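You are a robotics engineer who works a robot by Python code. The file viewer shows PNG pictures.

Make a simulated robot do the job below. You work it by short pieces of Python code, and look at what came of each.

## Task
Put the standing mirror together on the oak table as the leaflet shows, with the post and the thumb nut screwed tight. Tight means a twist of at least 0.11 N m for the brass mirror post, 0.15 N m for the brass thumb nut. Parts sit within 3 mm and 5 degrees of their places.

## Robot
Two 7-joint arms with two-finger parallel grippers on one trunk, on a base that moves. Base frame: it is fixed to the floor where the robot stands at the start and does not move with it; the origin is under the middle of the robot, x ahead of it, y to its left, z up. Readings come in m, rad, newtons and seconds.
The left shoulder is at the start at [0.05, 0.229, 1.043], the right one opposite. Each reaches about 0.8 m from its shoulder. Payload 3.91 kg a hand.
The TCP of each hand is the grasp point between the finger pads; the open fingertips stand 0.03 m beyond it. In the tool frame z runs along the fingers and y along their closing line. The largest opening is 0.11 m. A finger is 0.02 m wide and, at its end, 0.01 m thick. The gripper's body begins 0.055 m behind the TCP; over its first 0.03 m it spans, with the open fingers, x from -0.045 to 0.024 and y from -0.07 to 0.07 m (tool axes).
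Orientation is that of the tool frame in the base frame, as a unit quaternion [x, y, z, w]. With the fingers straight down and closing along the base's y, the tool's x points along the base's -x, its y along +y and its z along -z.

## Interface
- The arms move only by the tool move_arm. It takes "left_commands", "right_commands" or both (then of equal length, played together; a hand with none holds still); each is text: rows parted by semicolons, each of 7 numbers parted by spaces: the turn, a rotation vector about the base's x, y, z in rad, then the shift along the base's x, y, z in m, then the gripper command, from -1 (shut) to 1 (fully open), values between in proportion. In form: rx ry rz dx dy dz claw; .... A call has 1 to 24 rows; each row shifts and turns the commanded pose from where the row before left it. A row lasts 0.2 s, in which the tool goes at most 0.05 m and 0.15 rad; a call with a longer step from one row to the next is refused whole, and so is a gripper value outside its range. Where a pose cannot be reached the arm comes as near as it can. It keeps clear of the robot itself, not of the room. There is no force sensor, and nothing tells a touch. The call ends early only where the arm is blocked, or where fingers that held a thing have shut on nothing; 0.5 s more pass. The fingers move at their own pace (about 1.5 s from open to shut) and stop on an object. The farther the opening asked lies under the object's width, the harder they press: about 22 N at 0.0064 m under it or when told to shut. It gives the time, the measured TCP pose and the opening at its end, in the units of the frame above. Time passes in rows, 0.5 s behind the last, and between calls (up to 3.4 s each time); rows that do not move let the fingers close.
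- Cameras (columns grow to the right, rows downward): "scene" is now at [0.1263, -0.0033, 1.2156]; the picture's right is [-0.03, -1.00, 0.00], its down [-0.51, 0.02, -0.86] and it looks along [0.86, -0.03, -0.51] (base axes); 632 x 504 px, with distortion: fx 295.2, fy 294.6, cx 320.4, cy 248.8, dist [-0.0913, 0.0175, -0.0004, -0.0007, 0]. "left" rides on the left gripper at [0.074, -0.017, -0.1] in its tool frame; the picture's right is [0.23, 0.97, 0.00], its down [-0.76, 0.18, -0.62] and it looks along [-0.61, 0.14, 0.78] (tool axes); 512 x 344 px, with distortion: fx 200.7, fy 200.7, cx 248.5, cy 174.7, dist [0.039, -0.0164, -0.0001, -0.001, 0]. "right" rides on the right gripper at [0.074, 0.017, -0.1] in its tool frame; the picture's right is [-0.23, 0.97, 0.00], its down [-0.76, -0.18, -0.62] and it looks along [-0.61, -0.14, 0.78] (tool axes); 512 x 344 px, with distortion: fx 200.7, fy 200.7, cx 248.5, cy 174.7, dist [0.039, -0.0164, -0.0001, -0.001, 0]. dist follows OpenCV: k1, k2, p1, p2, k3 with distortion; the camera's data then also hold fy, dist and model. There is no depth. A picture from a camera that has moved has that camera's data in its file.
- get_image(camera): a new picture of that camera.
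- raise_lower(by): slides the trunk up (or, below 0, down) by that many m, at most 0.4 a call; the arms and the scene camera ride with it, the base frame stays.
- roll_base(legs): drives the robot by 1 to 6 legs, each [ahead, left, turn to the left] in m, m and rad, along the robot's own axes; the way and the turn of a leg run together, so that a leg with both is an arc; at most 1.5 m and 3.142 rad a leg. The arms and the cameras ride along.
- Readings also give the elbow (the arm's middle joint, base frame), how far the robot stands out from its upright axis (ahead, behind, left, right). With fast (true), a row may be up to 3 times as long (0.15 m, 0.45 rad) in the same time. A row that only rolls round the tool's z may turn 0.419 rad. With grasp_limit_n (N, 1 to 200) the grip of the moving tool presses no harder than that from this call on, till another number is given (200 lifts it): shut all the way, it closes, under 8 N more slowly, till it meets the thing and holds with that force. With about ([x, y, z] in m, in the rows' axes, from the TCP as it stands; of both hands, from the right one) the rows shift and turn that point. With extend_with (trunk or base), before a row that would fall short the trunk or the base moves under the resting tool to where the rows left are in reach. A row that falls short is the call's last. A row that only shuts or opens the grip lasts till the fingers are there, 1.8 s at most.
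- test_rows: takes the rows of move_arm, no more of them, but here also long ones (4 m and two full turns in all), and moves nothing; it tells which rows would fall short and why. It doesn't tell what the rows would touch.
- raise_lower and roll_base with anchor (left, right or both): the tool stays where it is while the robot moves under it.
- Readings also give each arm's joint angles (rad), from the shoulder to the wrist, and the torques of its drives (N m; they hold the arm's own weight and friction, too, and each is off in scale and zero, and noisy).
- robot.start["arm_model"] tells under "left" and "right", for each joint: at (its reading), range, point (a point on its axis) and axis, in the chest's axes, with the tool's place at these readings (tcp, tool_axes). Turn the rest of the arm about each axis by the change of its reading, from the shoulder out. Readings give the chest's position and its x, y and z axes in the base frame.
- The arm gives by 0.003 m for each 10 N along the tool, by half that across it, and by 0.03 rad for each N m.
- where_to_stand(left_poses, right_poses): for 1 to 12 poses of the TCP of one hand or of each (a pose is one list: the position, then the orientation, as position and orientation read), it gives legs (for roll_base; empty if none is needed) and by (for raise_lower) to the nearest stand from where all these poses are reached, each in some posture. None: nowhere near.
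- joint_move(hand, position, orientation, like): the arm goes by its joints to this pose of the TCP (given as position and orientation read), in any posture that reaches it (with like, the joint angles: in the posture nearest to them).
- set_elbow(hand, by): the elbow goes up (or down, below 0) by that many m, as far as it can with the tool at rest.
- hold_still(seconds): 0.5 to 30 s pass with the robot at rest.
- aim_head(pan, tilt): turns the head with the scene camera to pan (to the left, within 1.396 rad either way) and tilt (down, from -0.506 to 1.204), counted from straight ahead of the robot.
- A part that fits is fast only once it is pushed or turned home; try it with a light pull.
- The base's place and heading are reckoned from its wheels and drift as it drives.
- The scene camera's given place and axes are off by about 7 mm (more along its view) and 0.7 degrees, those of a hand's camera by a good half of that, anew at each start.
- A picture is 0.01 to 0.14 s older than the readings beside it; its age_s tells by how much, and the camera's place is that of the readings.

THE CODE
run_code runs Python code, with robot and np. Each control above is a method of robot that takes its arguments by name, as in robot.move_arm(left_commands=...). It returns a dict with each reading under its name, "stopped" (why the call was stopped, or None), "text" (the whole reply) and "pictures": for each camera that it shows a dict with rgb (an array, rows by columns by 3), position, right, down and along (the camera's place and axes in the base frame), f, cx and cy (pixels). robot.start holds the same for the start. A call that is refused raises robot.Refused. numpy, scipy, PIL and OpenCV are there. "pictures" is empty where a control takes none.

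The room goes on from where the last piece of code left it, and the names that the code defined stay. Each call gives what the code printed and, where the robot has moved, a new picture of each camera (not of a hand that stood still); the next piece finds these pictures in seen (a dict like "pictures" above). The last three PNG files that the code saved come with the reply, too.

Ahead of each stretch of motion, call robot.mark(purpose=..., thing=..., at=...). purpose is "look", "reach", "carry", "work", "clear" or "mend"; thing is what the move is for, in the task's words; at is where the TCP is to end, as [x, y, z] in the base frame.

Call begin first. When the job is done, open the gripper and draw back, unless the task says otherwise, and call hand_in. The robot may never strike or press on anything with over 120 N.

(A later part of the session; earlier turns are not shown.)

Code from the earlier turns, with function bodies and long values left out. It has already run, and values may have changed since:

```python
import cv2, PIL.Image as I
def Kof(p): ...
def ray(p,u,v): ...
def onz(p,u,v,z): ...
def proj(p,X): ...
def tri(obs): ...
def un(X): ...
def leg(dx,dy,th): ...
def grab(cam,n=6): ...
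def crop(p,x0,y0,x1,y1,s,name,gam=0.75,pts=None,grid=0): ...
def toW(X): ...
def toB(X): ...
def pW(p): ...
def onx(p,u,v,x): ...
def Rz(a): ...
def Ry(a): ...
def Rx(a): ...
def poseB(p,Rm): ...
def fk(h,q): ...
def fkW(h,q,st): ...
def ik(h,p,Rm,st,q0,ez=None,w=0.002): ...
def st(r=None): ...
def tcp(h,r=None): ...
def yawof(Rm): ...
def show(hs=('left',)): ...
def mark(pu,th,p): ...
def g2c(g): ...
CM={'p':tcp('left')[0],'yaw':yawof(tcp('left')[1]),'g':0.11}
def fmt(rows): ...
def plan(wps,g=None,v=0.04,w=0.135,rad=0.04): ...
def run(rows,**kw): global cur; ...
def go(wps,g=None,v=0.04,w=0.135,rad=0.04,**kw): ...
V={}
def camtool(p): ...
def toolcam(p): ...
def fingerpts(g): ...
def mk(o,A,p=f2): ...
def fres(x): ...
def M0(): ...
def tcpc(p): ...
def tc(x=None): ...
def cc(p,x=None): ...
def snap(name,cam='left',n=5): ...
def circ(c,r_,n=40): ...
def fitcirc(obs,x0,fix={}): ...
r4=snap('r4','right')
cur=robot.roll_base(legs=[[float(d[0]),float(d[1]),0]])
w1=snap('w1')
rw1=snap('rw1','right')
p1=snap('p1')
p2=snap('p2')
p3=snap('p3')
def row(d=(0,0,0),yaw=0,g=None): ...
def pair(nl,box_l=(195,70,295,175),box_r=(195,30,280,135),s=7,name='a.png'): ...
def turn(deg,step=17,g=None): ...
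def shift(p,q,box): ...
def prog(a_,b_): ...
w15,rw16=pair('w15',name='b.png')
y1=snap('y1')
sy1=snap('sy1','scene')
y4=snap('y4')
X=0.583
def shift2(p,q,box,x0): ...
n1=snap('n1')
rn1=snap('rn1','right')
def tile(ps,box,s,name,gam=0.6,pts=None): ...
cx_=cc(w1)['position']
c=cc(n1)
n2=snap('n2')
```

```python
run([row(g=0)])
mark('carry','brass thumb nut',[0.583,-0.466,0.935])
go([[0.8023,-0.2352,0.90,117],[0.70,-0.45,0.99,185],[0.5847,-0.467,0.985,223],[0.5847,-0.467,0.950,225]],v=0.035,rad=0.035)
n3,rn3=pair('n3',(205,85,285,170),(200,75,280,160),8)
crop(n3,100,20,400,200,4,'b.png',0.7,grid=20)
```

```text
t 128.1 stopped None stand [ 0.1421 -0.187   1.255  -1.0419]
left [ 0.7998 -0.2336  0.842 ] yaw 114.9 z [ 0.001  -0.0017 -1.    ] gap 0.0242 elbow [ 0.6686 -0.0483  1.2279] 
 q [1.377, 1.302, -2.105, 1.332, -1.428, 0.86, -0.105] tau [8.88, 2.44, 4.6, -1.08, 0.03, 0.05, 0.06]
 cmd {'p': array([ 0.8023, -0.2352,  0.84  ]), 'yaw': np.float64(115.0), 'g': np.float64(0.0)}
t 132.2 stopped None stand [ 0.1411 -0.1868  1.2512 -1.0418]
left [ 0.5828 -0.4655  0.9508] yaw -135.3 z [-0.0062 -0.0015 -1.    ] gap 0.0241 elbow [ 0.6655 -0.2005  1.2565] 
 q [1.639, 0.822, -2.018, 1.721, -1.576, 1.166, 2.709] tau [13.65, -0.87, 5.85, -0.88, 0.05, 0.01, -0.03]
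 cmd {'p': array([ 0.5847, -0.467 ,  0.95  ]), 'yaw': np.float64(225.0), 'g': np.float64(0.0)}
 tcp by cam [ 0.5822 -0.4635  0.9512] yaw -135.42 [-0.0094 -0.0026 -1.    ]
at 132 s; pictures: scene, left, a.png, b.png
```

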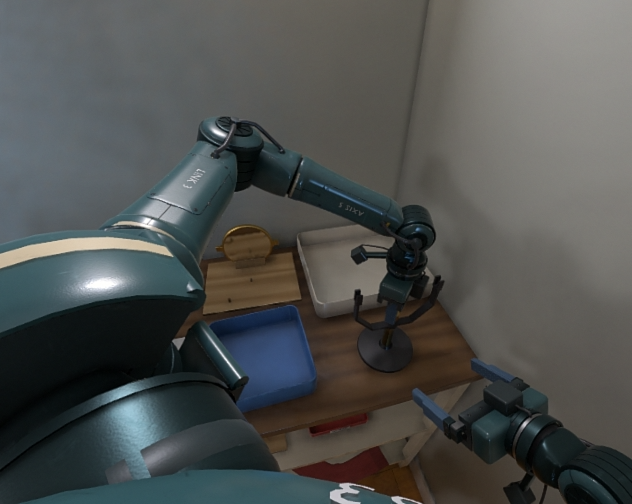

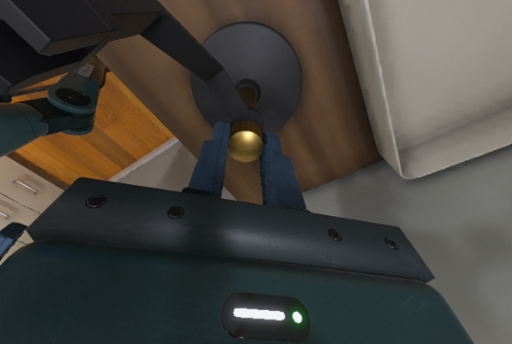

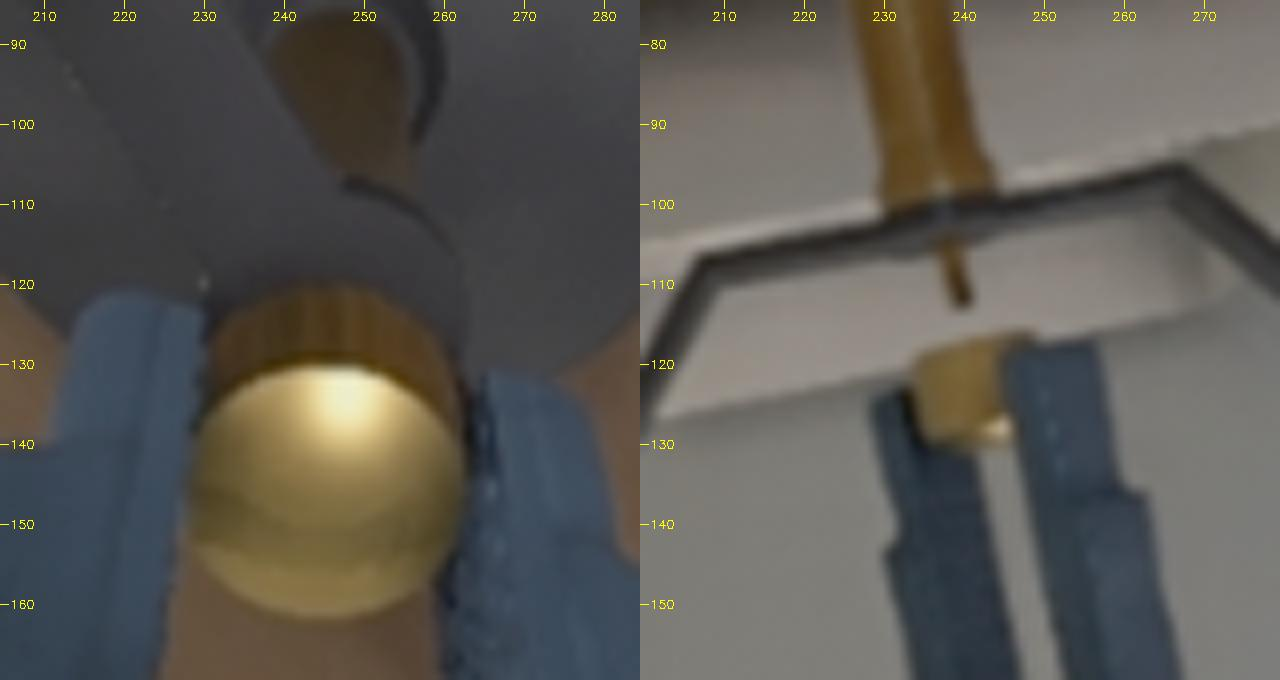

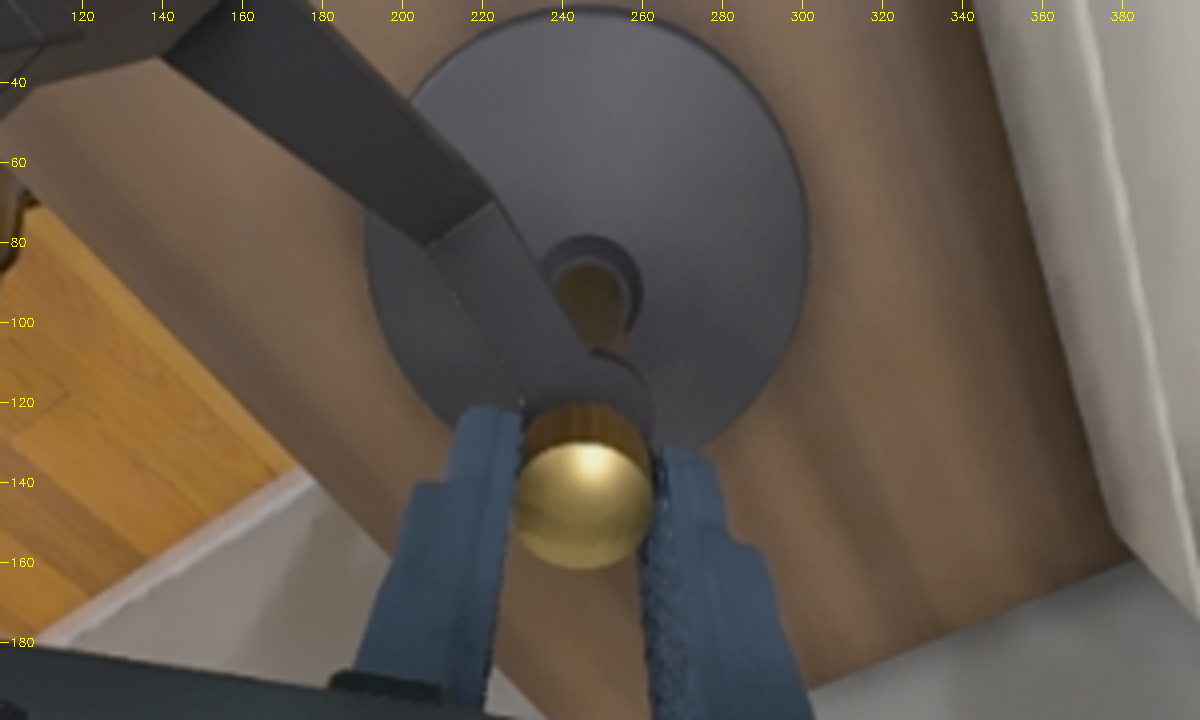

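```python
print('R stud',onx(rn3,239.6,112.8,X),'nut',onx(rn3,233.2,119.5,X),onx(rn3,249.3,116.2,X),onx(rn3,241.25,117.9,X))
c=cc(n3);t,Rm=tcpc(n3)
print('nut axis',t+Rm[:,2]*0.035)
print(fitcirc([(c,[(246.7,78.3),(260.2,92),(235,85.5),(257,102)])],[.58,-.46,.815,.0157],{2:0.8153}))
print(fitcirc([(c,[(190.8,79),(301.5,80),(247,21.5),(275,129.5),(213,125)])],[.58,-.46,.8076,.0636],{2:0.8076}))
crop(n3,220,70,275,135,16,'a.png',0.6,grid=5,pts=np.r_[proj(c,circ([*(t+Rm[:,2]*0.035)[:2],0.8153],.0157)),proj(c,circ([*(t+Rm[:,2]*0.035)[:2],0.895],.014))])
crop(rn3,222,95,262,135,22,'b.png',0.8,grid=5)
```

```text
R stud [ 0.583  -0.475   0.9084] nut [ 0.583  -0.4866  0.9162] [ 0.583  -0.4615  0.9161] [ 0.583  -0.4741  0.9162]
nut axis [ 0.5819 -0.4636  0.9162]
(array([ 0.5821, -0.4641,  0.8153,  0.0155]), array([ 0.1, -0.1, -0.1,  0.1, -0. ]))
(array([ 0.5824, -0.4627,  0.8076,  0.0628]), array([ 0.6,  0.3, -0.4, -0. , -0.4, -0. ]))
at 132 s; pictures: a.png, b.png
```

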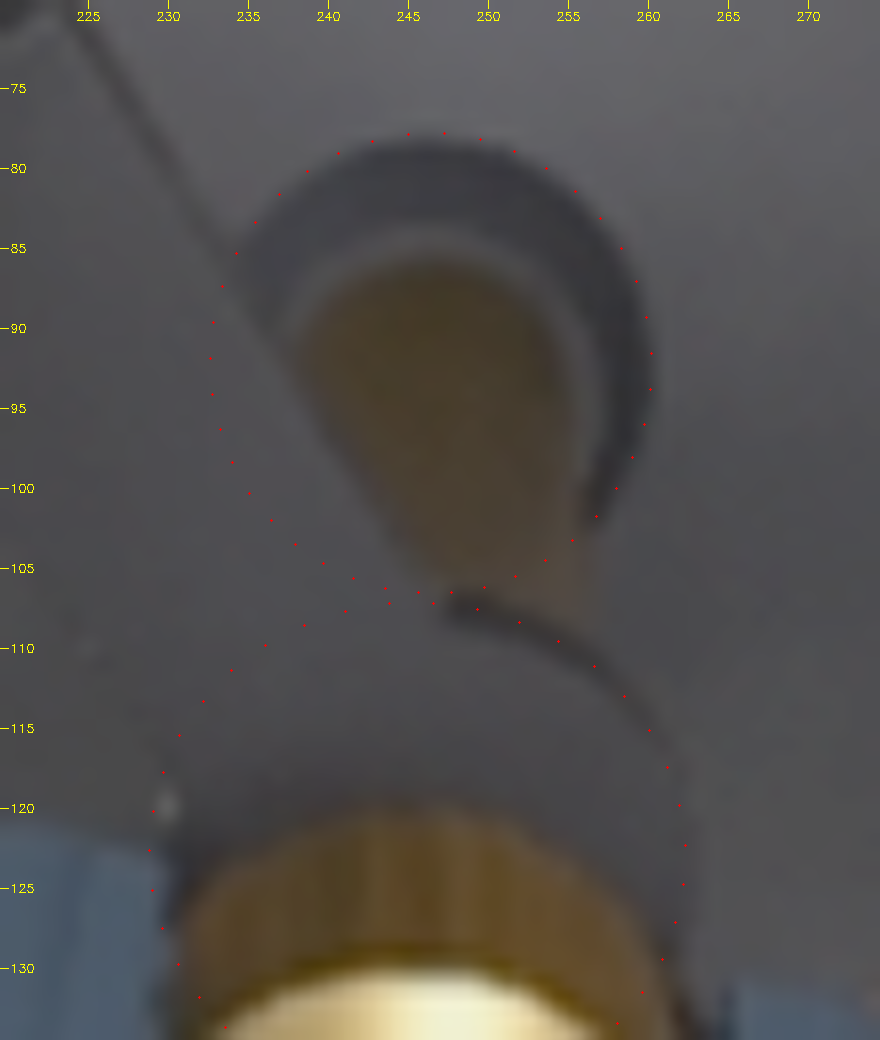

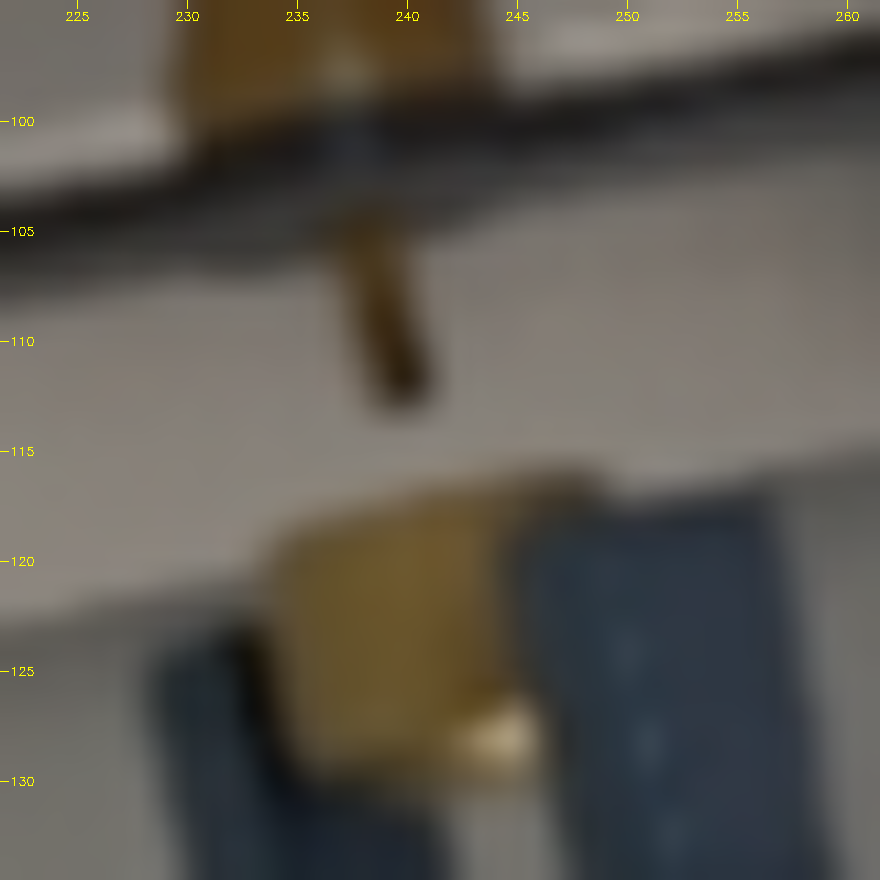

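```python
run([row((0.0002,-0.0007,-0.004)),row((0,0,-0.003)),row((0,0,-0.0025)),row((0,0,-0.0025)),row((0,0,-0.002))])
n4,rn4=pair('n4',(205,85,285,170),(200,75,280,160),8)
```

```text
t 133.6 stopped None stand [ 0.1411 -0.1868  1.2512 -1.0418]
left [ 0.5844 -0.4668  0.9369] yaw -134.9 z [-0.0042 -0.0017 -1.    ] gap 0.0241 elbow [ 0.6619 -0.2032  1.2507] 
 q [1.611, 0.808, -2.025, 1.702, -1.597, 1.141, 2.719] tau [13.52, -0.72, 6.01, -1.04, -0.02, -0.02, 0.01]
 cmd {'p': array([ 0.5849, -0.4677,  0.936 ]), 'yaw': np.float64(225.0), 'g': np.float64(0.0)}
 tcp by cam [ 0.5832 -0.4651  0.9372] yaw -134.96 [-0.0038 -0.0039 -1.    ]
at 134 s; pictures: scene, left, a.png
```

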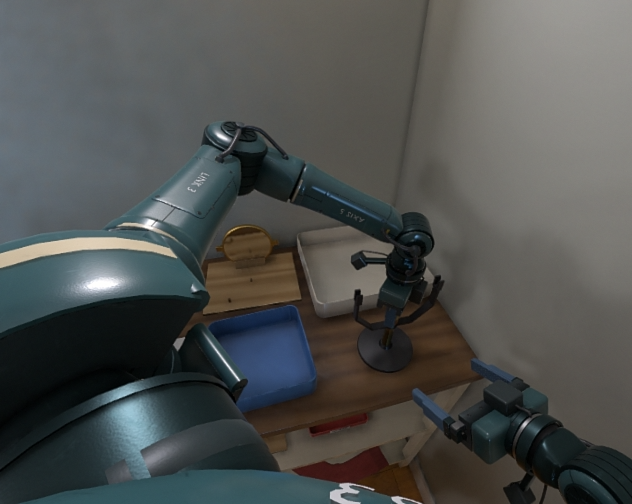

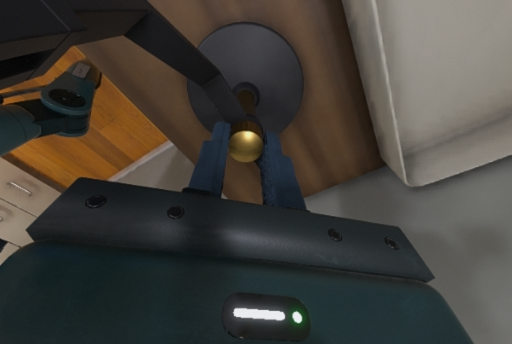

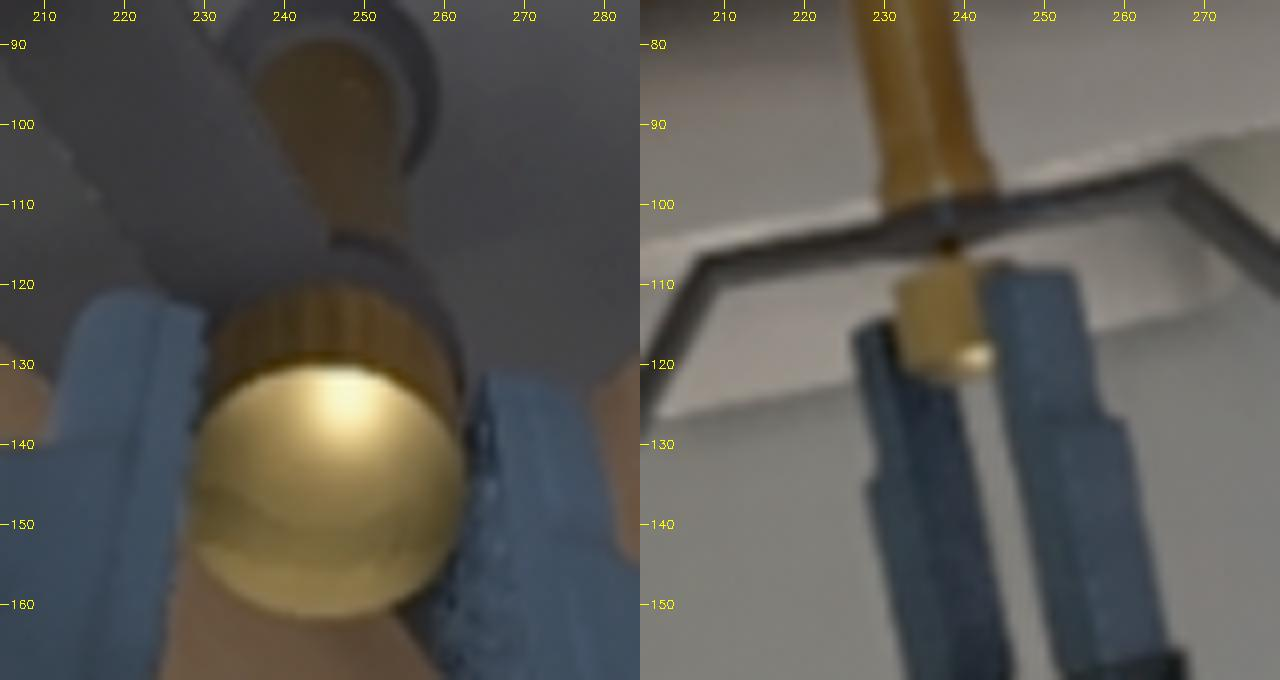

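```python
mark('work','brass thumb nut',[0.583,-0.466,0.930])
run([row((0,0.0003,-0.002)),row((0,0,-0.002)),row((0,0,-0.0015))])
n5,rn5=pair('n5',(205,85,285,170),(200,75,280,160),8)
crop(rn5,160,70,340,220,6,'b.png',0.7,grid=10)
```

```text
t 134.5 stopped None stand [ 0.1435 -0.1878  1.2518 -1.0417]
left [ 0.5828 -0.4673  0.9338] yaw -135.0 z [-0.006   0.0005 -1.    ] gap 0.0241 elbow [ 0.6609 -0.2072  1.2476] 
 q [1.602, 0.803, -2.025, 1.693, -1.599, 1.138, 2.717] tau [11.77, -1.02, 5.56, -1.5, -0.34, -0.51, 0.0]
 cmd {'p': array([ 0.5849, -0.4674,  0.9305]), 'yaw': np.float64(225.0), 'g': np.float64(0.0)}
 tcp by cam [ 0.5812 -0.4647  0.934 ] yaw -134.95 [-0.0034  0.0016 -1.    ]
at 135 s; pictures: scene, left, a.png, b.png
```

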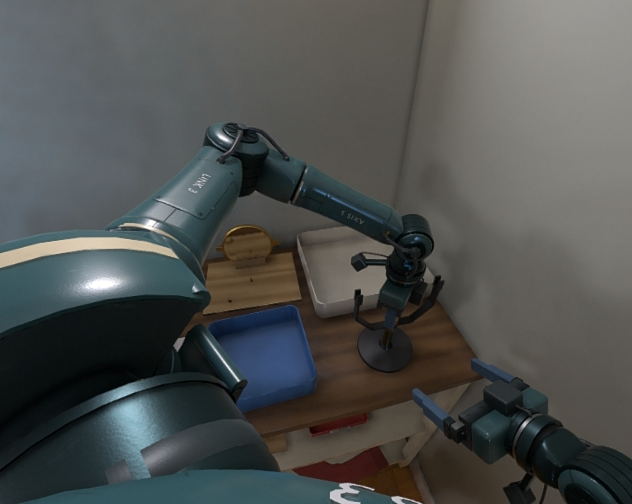

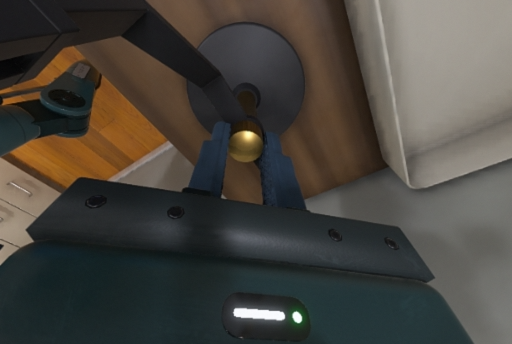

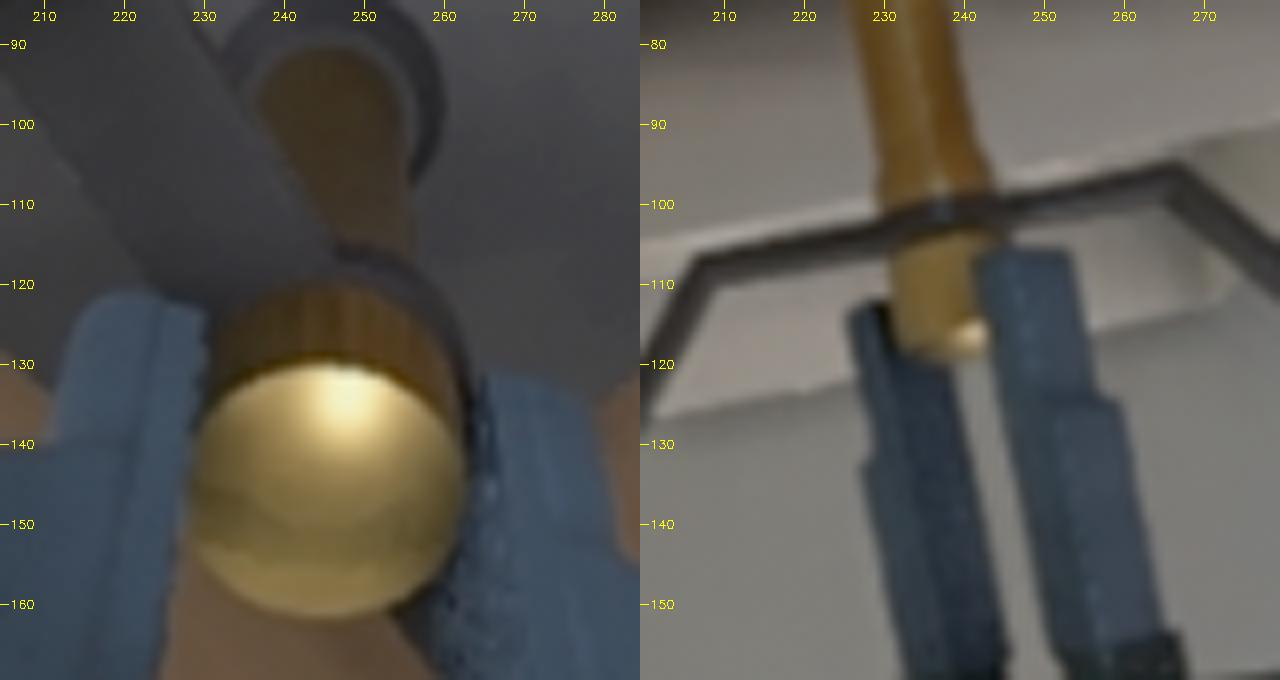

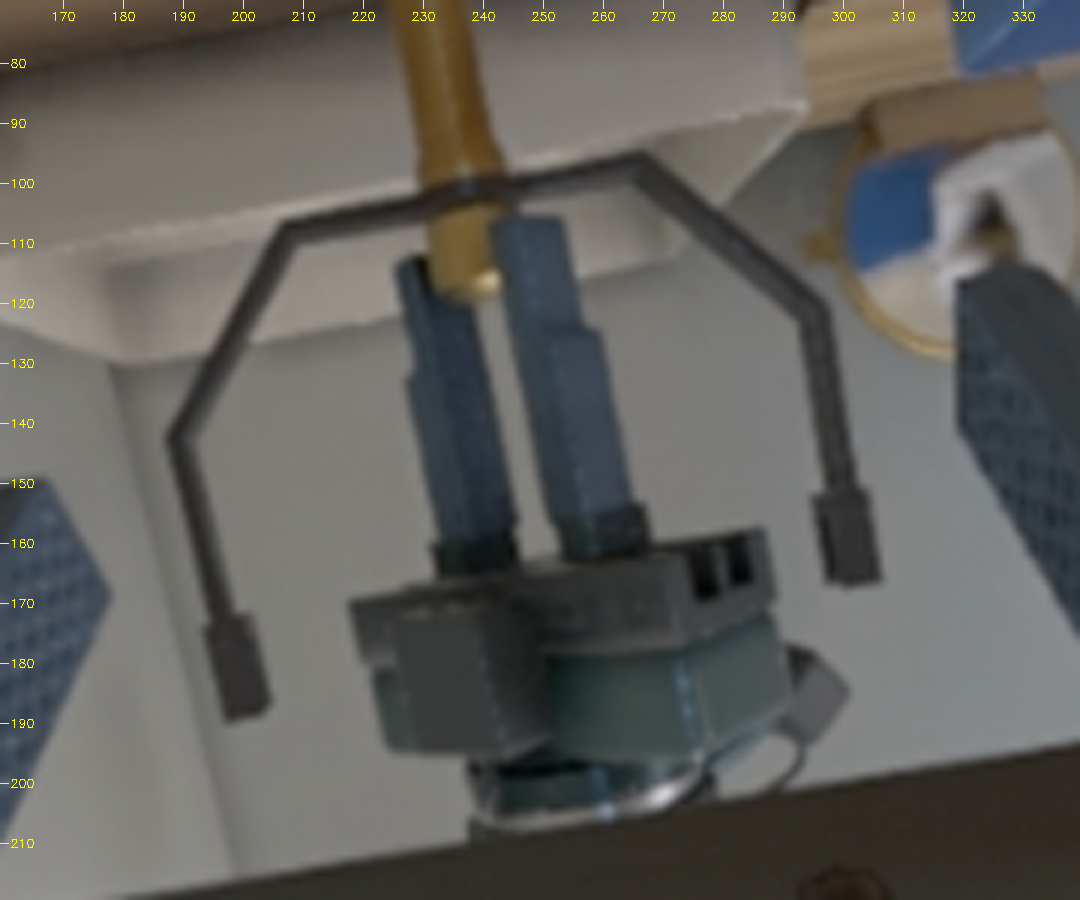

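```python
run(turn(-150,step=14))
n6,rn6=pair('n6',(205,85,285,170),(200,75,280,160),8)
crop(rn6,160,70,340,220,6,'b.png',0.7,grid=10)
```

```text
t 137.3 stopped None stand [ 0.1417 -0.1872  1.2519 -1.0418]
left [ 0.5827 -0.4671  0.9334] yaw 75.2 z [ 0.0012  0.0043 -1.    ] gap 0.0241 elbow [ 0.6599 -0.2075  1.2524] 
 q [1.607, 0.796, -2.039, 1.691, -1.599, 1.136, 0.108] tau [11.85, -0.45, 5.23, -0.7, -0.11, -0.37, -0.04]
 cmd {'p': array([ 0.5849, -0.4674,  0.9305]), 'yaw': np.float64(75.00000000000003), 'g': np.float64(0.0)}
 tcp by cam [ 0.5832 -0.4653  0.9329] yaw 75.16 [ 0.0038  0.0035 -1.    ]
at 137 s; pictures: scene, left, a.png, b.png
```

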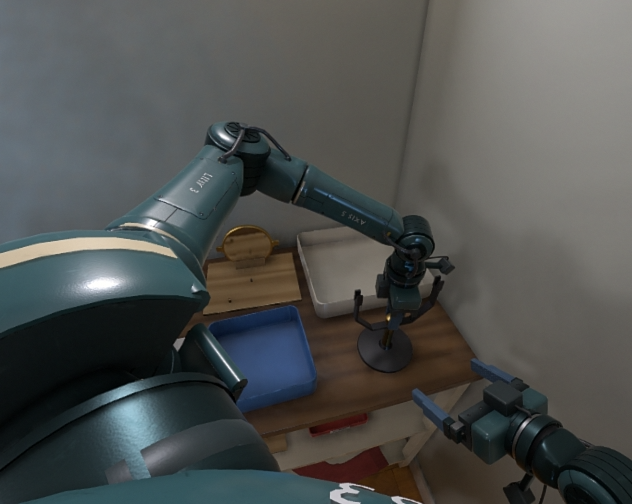

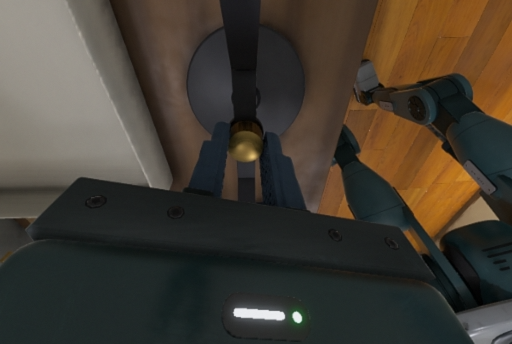

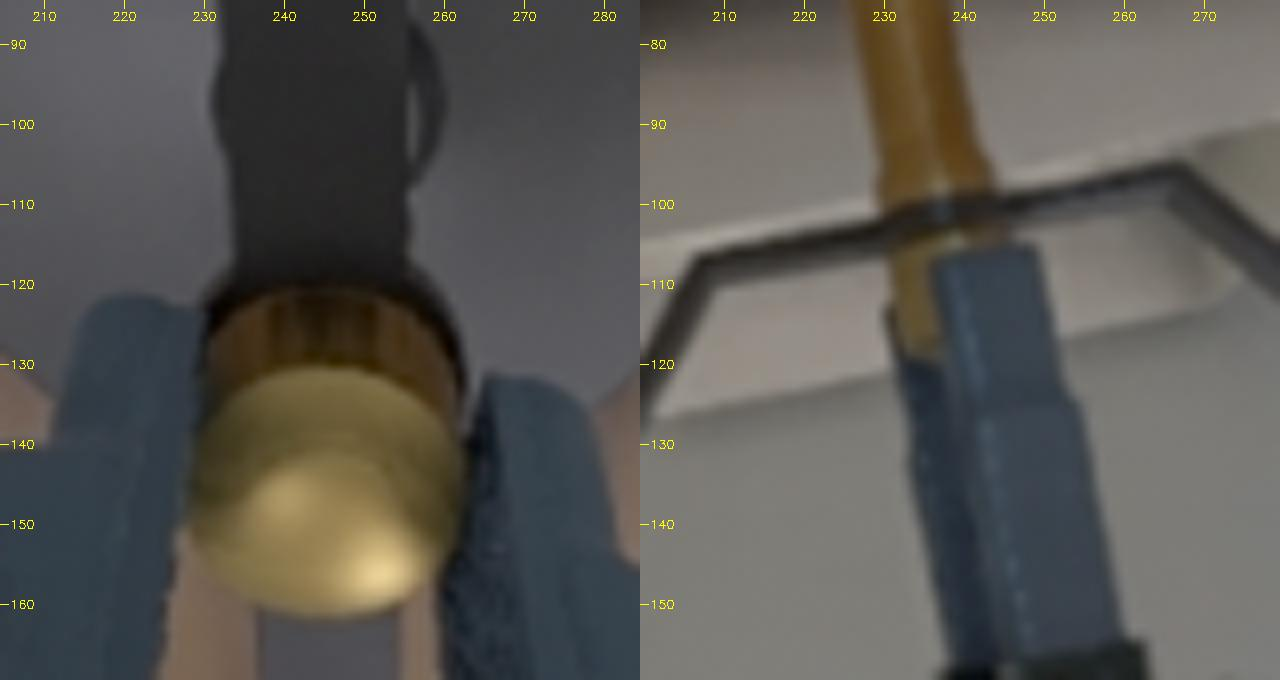

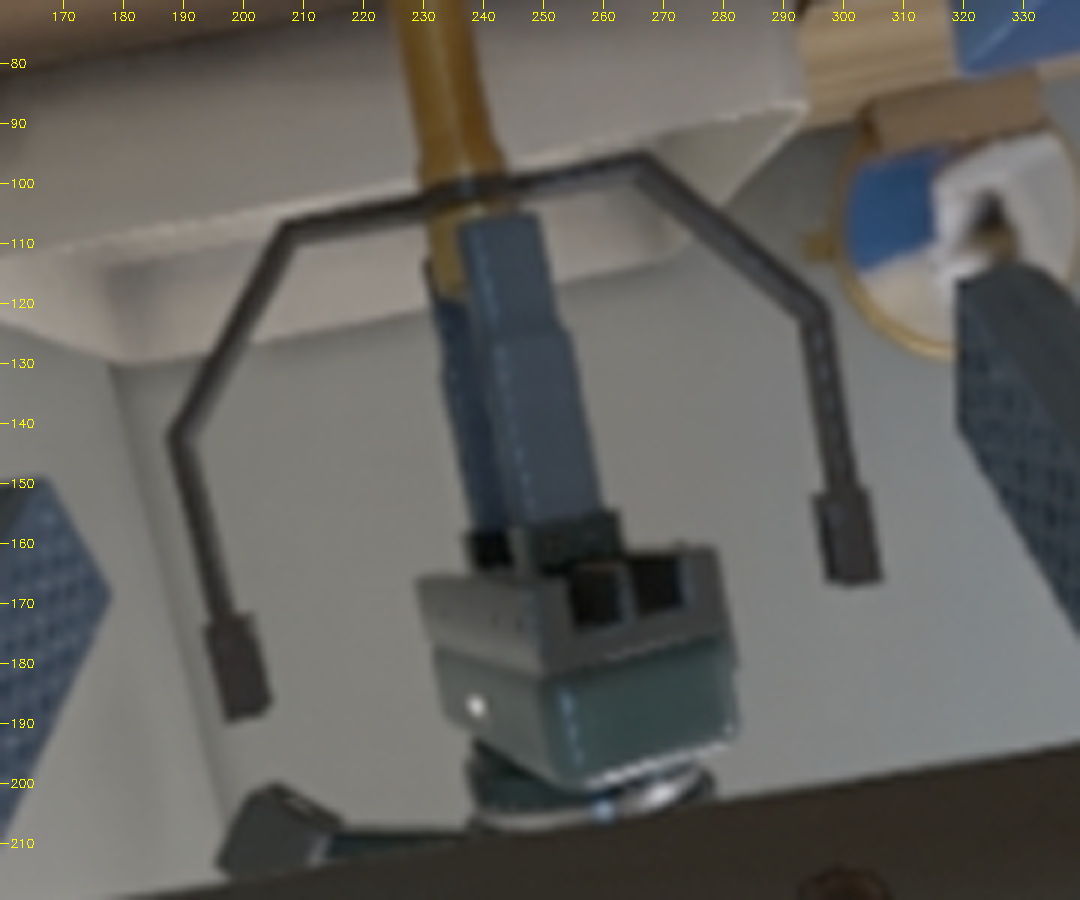

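```python
def yokemove(p): return np.r_[shift2(rn1,p,(183,130,200,156),(0,0)),shift2(rn1,p,(285,110,303,135),(0,0))]
def half(name,deg,press=0):
    rows=([row((0,0,-press),-5)]+turn(deg+5)) if press else turn(deg)
    run(rows);l,r_=pair(name,(205,85,285,170),(200,75,280,160),8)
    m=yokemove(r_);tq=cur['left_joint torques'][6];print('>>',name,'yoke',m,'tq',tq)
    return tq>-0.13 and np.abs(m).max()<1.5
def regrip(up): run([row((0,0,up)),row(g=0.037)]+turn(315,step=23,g=0.037)+[row(g=0.037),row(g=0)])
ok=half('n7',-165)
if ok:
    regrip(0.0015); ok=half('n8',-155,0.0025)
if ok: ok=half('n9',-160)
```

```text
t 139.8 stopped None stand [ 0.1422 -0.1871  1.2561 -1.0419]
left [ 0.5833 -0.4669  0.9339] yaw -90.2 z [-0.002  -0.0069 -1.    ] gap 0.0241 elbow [ 0.6607 -0.2059  1.2548] 
 q [1.611, 0.798, -2.053, 1.693, -1.6, 1.112, -2.777] tau [12.21, 0.12, 5.2, -0.66, -0.02, -0.09, -0.06]
 cmd {'p': array([ 0.5849, -0.4674,  0.9305]), 'yaw': np.float64(-89.99999999999994), 'g': np.float64(0.0)}
 tcp by cam [ 0.5837 -0.4658  0.933 ] yaw -90.20 [-0.0006 -0.0052 -1.    ]
>> n7 yoke [ 0.01 -0.15 -0.14  0.02] tq -0.06
t 144.4 stopped None stand [ 0.1415 -0.187   1.2526 -1.0418]
left [ 0.5834 -0.467   0.9342] yaw -135.2 z [-0.0061 -0.0015 -1.    ] gap 0.0242 elbow [ 0.6621 -0.205   1.2503] 
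 q [1.607, 0.803, -2.037, 1.693, -1.595, 1.126, 2.712] tau [13.91, -0.15, 6.01, -1.12, -0.25, -0.1, -0.03]
 cmd {'p': array([ 0.5849, -0.4674,  0.932 ]), 'yaw': np.float64(225.00000000000006), 'g': np.float64(0.0)}
t 147.1 stopped None stand [ 0.1413 -0.1868  1.2528 -1.0418]
left [ 0.5833 -0.4669  0.9337] yaw 70.0 z [ 0.0031  0.0065 -1.    ] gap 0.0242 elbow [ 0.6604 -0.2085  1.2514] 
 q [1.614, 0.792, -2.051, 1.689, -1.595, 1.129, 0.021] tau [12.47, -0.58, 5.03, -0.98, -0.22, -0.24, -0.04]
 cmd {'p': array([ 0.5849, -0.4674,  0.9295]), 'yaw': np.float64(70.00000000000003), 'g': np.float64(0.0)}
 tcp by cam [ 0.5834 -0.4666  0.9335] yaw 70.09 [ 0.0033  0.0068 -1.    ]
>> n8 yoke [-0.13 -0.11 -0.33  0.11] tq -0.04
t 149.7 stopped None stand [ 0.1422 -0.1875  1.2559 -1.0418]
left [ 0.5827 -0.4661  0.9327] yaw -90.0 z [-0.002  -0.0069 -1.    ] gap 0.0242 elbow [ 0.6636 -0.2049  1.2555] 
 q [1.613, 0.796, -2.059, 1.693, -1.599, 1.105, -2.773] tau [11.74, -0.36, 5.03, -0.86, -0.21, -0.15, -0.06]
 cmd {'p': array([ 0.5849, -0.4674,  0.9295]), 'yaw': np.float64(-90.0), 'g': np.float64(0.0)}
 tcp by cam [ 0.5829 -0.4658  0.9327] yaw -89.99 [-0.0033 -0.0085 -1.    ]
>> n9 yoke [-0.29 -0.2  -0.41  0.04] tq -0.06
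at 150 s; pictures: scene, left, a.png
```

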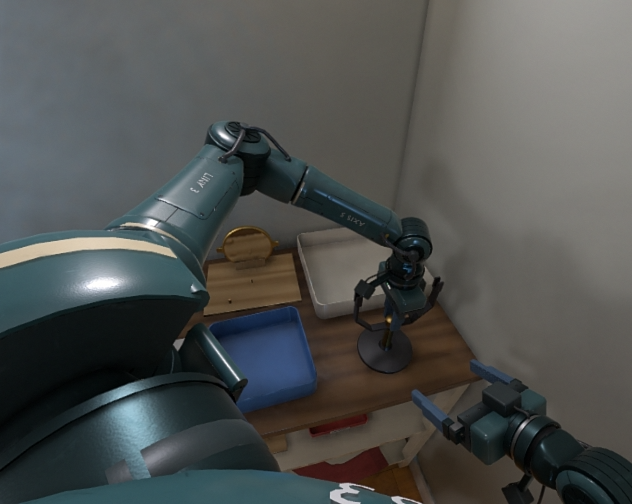

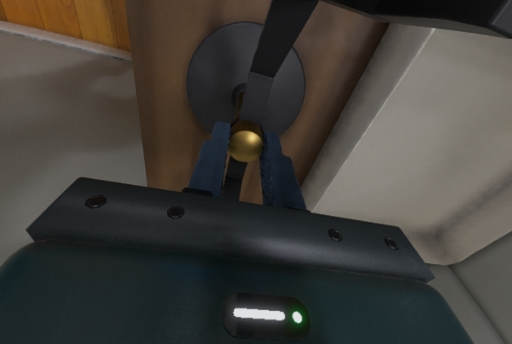

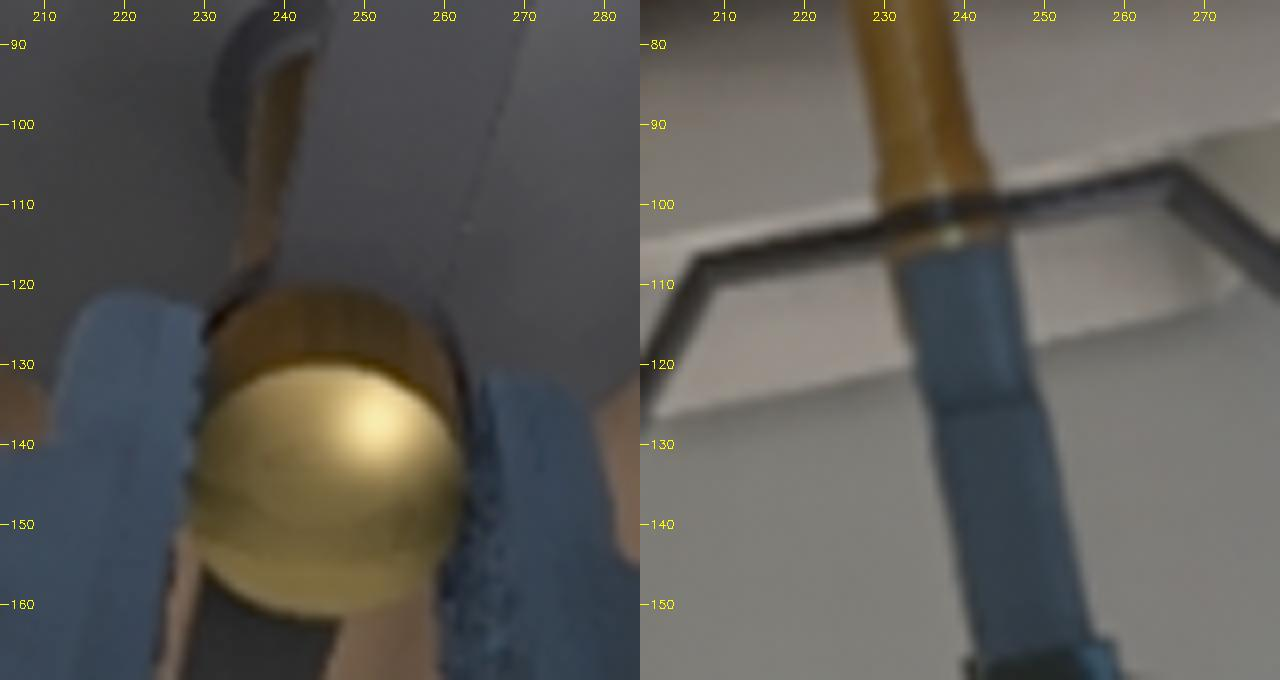

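```python
def nprog(a,b):
    print(a,b,'L nut',shift2(V[a],V[b],(232,124,258,166),(0,0)),'foot',shift2(V[a],V[b],(185,30,235,70),(0,0)),shift2(V[a],V[b],(280,40,310,110),(0,0)),'R hand',shift2(V['r'+a],V['r'+b],(232,150,275,185),(0,0)),'R yoke',shift2(V['r'+a],V['r'+b],(198,98,222,118),(0,0)))
nprog('n6','n8');nprog('n7','n9')
tile([V['rn5'],V['rn7'],V['rn9']],(222,92,254,122),12,'a.png',0.8)
```

```text
n6 n8 L nut [-0.37 -0.44] foot [-4.87  9.9 ] [ 0.3  -0.43] R hand [ 0.18 -0.63] R yoke [0.03 0.1 ]
n7 n9 L nut [-0.01 -0.09] foot [ 0.04 -0.34] [0.55 0.64] R hand [-0.34 -0.49] R yoke [-0.27 -0.04]
at 150 s; pictures: a.png
```

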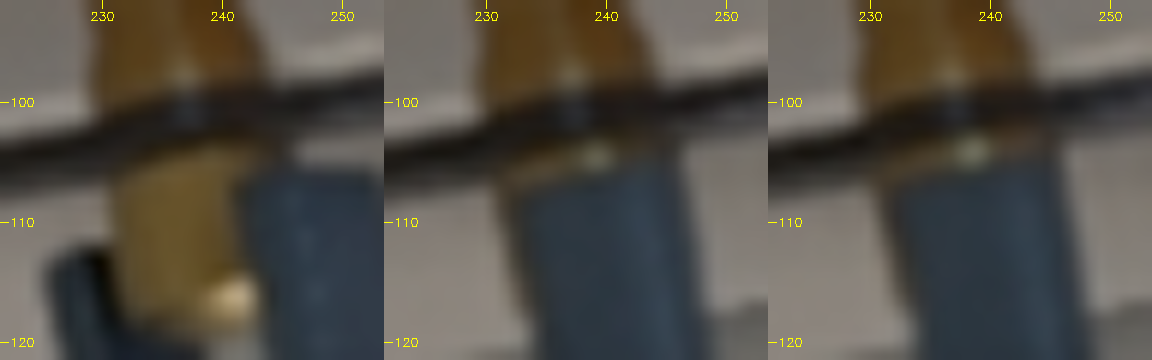

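```python
regrip(0.0018); ok=half('n10',-155,0.0025)
if ok: ok=half('n11',-160)
nprog('n8','n10')
if 'n11' in V: nprog('n9','n11')
```

```text
t 154.2 stopped None stand [ 0.142  -0.1875  1.252  -1.0418]
left [ 0.5827 -0.4661  0.9332] yaw -134.9 z [-0.0022 -0.0018 -1.    ] gap 0.0241 elbow [ 0.6616 -0.2085  1.2503] 
 q [1.604, 0.801, -2.035, 1.693, -1.6, 1.129, 2.723] tau [13.99, -0.07, 6.2, -1.44, -0.25, -0.04, -0.04]
 cmd {'p': array([ 0.5849, -0.4674,  0.9313]), 'yaw': np.float64(225.0), 'g': np.float64(0.0)}
t 156.8 stopped None stand [ 0.1413 -0.1878  1.2533 -1.0418]
left [ 0.5829 -0.4661  0.9328] yaw 70.0 z [-0.0005  0.004  -1.    ] gap 0.0241 elbow [ 0.6616 -0.2071  1.2511] 
 q [1.609, 0.794, -2.046, 1.686, -1.592, 1.127, 0.01] tau [11.8, 0.41, 5.19, -1.92, -0.48, -0.33, -0.04]
 cmd {'p': array([ 0.5849, -0.4674,  0.9288]), 'yaw': np.float64(69.99999999999997), 'g': np.float64(0.0)}
 tcp by cam [ 0.5836 -0.4665  0.932 ] yaw 69.95 [-0.0032  0.0043 -1.    ]
>> n10 yoke [-0.34 -0.16 -0.55  0.07] tq -0.04
t 159.3 stopped None stand [ 0.1412 -0.1871  1.2557 -1.0418]
left [ 0.5828 -0.4662  0.9323] yaw -90.1 z [-0.0007 -0.0044 -1.    ] gap 0.0241 elbow [ 0.6599 -0.2115  1.2566] 
 q [1.611, 0.792, -2.061, 1.688, -1.595, 1.107, -2.777] tau [11.73, -0.05, 4.99, -0.72, -0.23, -0.1, -0.03]
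 cmd {'p': array([ 0.5849, -0.4674,  0.9288]), 'yaw': np.float64(-90.00000000000006), 'g': np.float64(0.0)}
 tcp by cam [ 0.5813 -0.4658  0.932 ] yaw -89.96 [-0.003  -0.0028 -1.    ]
>> n11 yoke [-0.35 -0.22 -0.45  0.05] tq -0.03
n8 n10 L nut [-0.13 -0.28] foot [-0.59  0.45] [-0.51  0.39] R hand [-0.25 -0.3 ] R yoke [-0.13 -0.06]
n9 n11 L nut [-0.01 -0.34] foot [-0.04  0.58] [-0.06  0.41] R hand [-0.26 -0.3 ] R yoke [-0.05 -0.03]
at 159 s; pictures: scene, a.png
```

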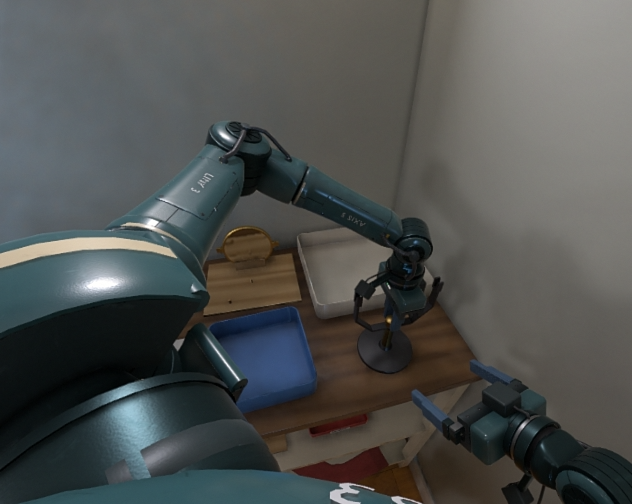

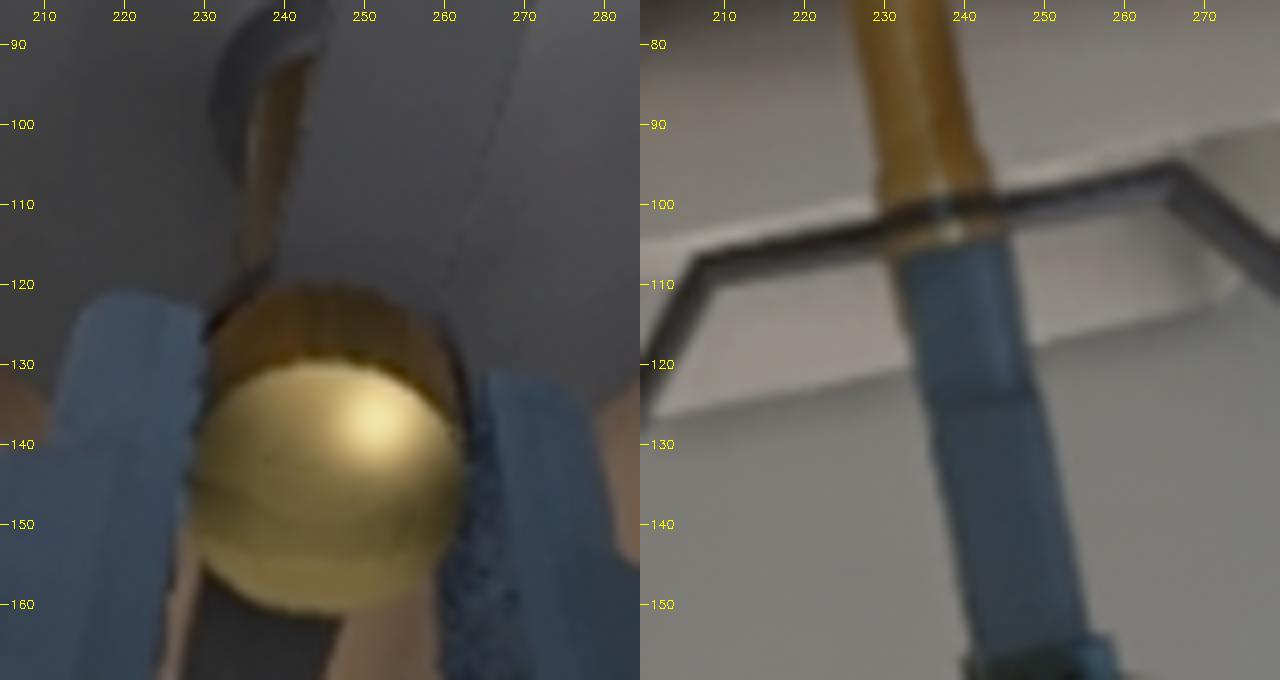

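```python
regrip(0.0018); ok=half('n12',-110,0.0025)
i=13
while ok and CM['yaw']>-50:
    ok=half('n%d'%i,-45); i+=1
```

```text
t 163.9 stopped None stand [ 0.1421 -0.1878  1.2528 -1.0418]
left [ 0.5827 -0.4662  0.9324] yaw -135.3 z [-0.0045 -0.0056 -1.    ] gap 0.0235 elbow [ 0.6635 -0.2051  1.2529] 
 q [1.604, 0.801, -2.04, 1.693, -1.599, 1.121, 2.714] tau [14.08, -0.16, 5.91, -1.21, -0.28, -0.16, -0.04]
 cmd {'p': array([ 0.5849, -0.4674,  0.9306]), 'yaw': np.float64(224.99999999999994), 'g': np.float64(0.0)}
t 166.1 stopped None stand [ 0.1408 -0.1871  1.253  -1.0418]
left [ 0.5832 -0.467   0.9319] yaw 115.1 z [-0.0003  0.0045 -1.    ] gap 0.0235 elbow [ 0.6616 -0.2079  1.2505] 
 q [1.607, 0.794, -2.046, 1.686, -1.593, 1.126, 0.799] tau [11.61, -0.15, 5.25, -1.91, -0.4, -0.34, -0.05]
 cmd {'p': array([ 0.5849, -0.4674,  0.9281]), 'yaw': np.float64(114.99999999999996), 'g': np.float64(0.0)}
 tcp by cam [ 0.5828 -0.4656  0.9312] yaw 115.03 [-0.0017  0.0015 -1.    ]
>> n12 yoke [-0.36 -0.25 -0.61  0.06] tq -0.05
t 167.2 stopped None stand [ 0.1413 -0.1874  1.2533 -1.0418]
left [ 0.5832 -0.467   0.9318] yaw 70.6 z [ 0.0014  0.0042 -1.    ] gap 0.0235 elbow [ 0.6616 -0.2079  1.2505] 
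 q [1.606, 0.794, -2.044, 1.688, -1.599, 1.126, 0.028] tau [12.19, -0.49, 5.29, -0.9, -0.37, -0.28, -0.42]
 cmd {'p': array([ 0.5849, -0.4674,  0.9281]), 'yaw': np.float64(69.99999999999997), 'g': np.float64(0.0)}
 tcp by cam [ 0.5842 -0.4671  0.9317] yaw 70.62 [ 0.001   0.0036 -1.    ]
>> n13 yoke [-0.22 -0.07 -0.43  0.09] tq -0.42
at 167 s; pictures: scene, left, a.png
```

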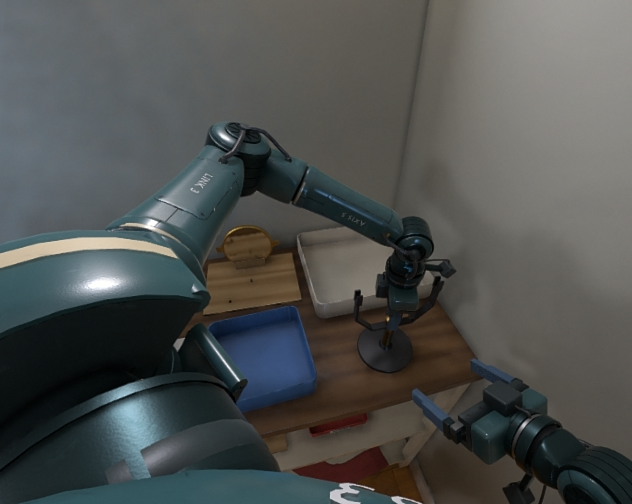

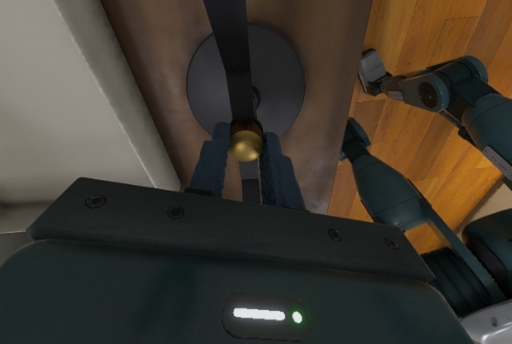

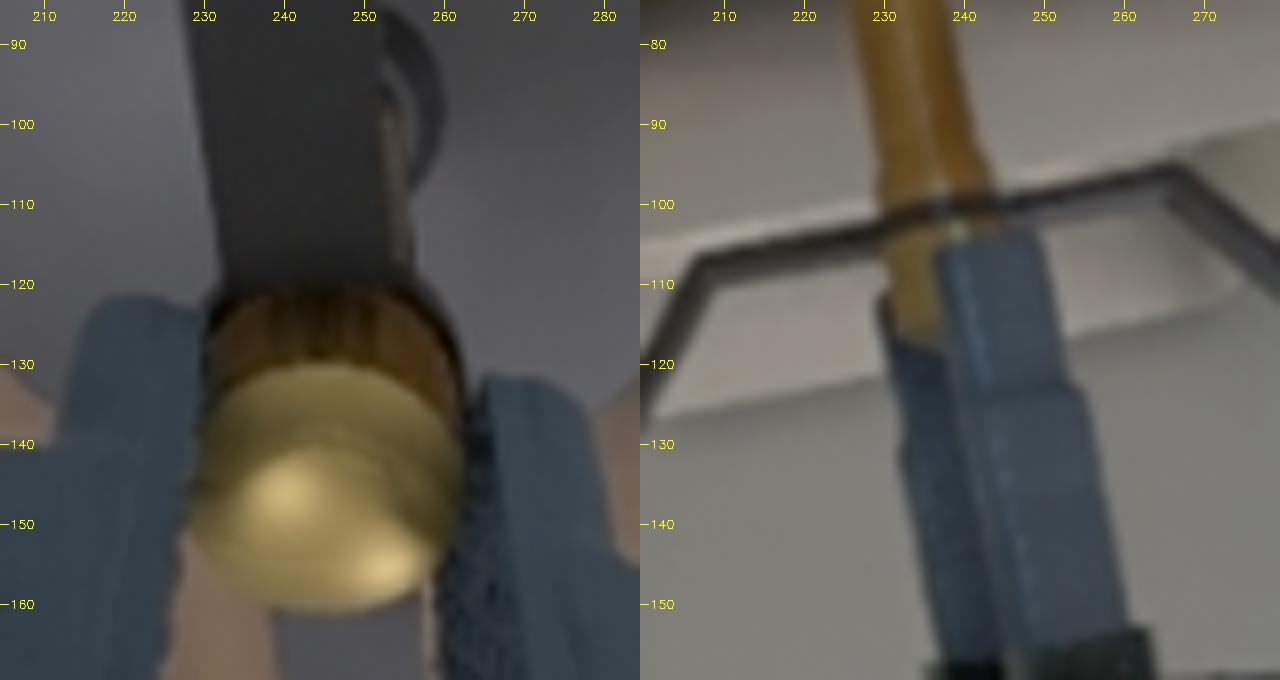

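```python
mark('clear','brass thumb nut',[0.584,-0.466,1.03])
run([row((0,0,0.0025)),row(g=0.038)])
n20=snap('n20');rn20=snap('rn20','right')
def hline(p,u,v):
    o,d=ray(p,u,v);return o[:2],d[:2]/np.linalg.norm(d[:2])
def inter(ls):
    A=np.zeros((2,2));b=np.zeros(2)
    for o,d in ls: M=np.eye(2)-np.outer(d,d);A+=M;b+=M@o
    return np.linalg.solve(A,b)
print('room corner',inter([hline(rn1,188,172),hline(r4,76,175)]),inter([hline(rn1,188,172),hline(sy1,410,125)]))
tile([y1],(95,100,145,140),12,'a.png',0.7)
tile([y4],(60,115,110,155),12,'b.png',0.7)
tile([n1],(85,145,175,200),10,'c.png',0.6)
```

```text
t 167.8 stopped None stand [ 0.1425 -0.1872  1.2526 -1.0419]
left [ 0.5834 -0.4672  0.932 ] yaw 70.0 z [-0.0003  0.002  -1.    ] gap 0.0386 elbow [ 0.6616 -0.2079  1.2505] 
 q [1.606, 0.796, -2.044, 1.689, -1.6, 1.126, 0.016] tau [13.38, -0.61, 5.84, -1.04, 0.04, -0.06, 0.0]
 cmd {'p': array([ 0.5849, -0.4674,  0.9306]), 'yaw': np.float64(69.99999999999997), 'g': np.float64(0.038)}
 tcp by cam [ 0.5839 -0.467   0.9317] yaw 69.93 [ 0.0011  0.0016 -1.    ]
room corner [ 1.0114 -0.6809] [ 0.9988 -0.6777]
at 168 s; pictures: scene, left, a.png, b.png, c.png
```

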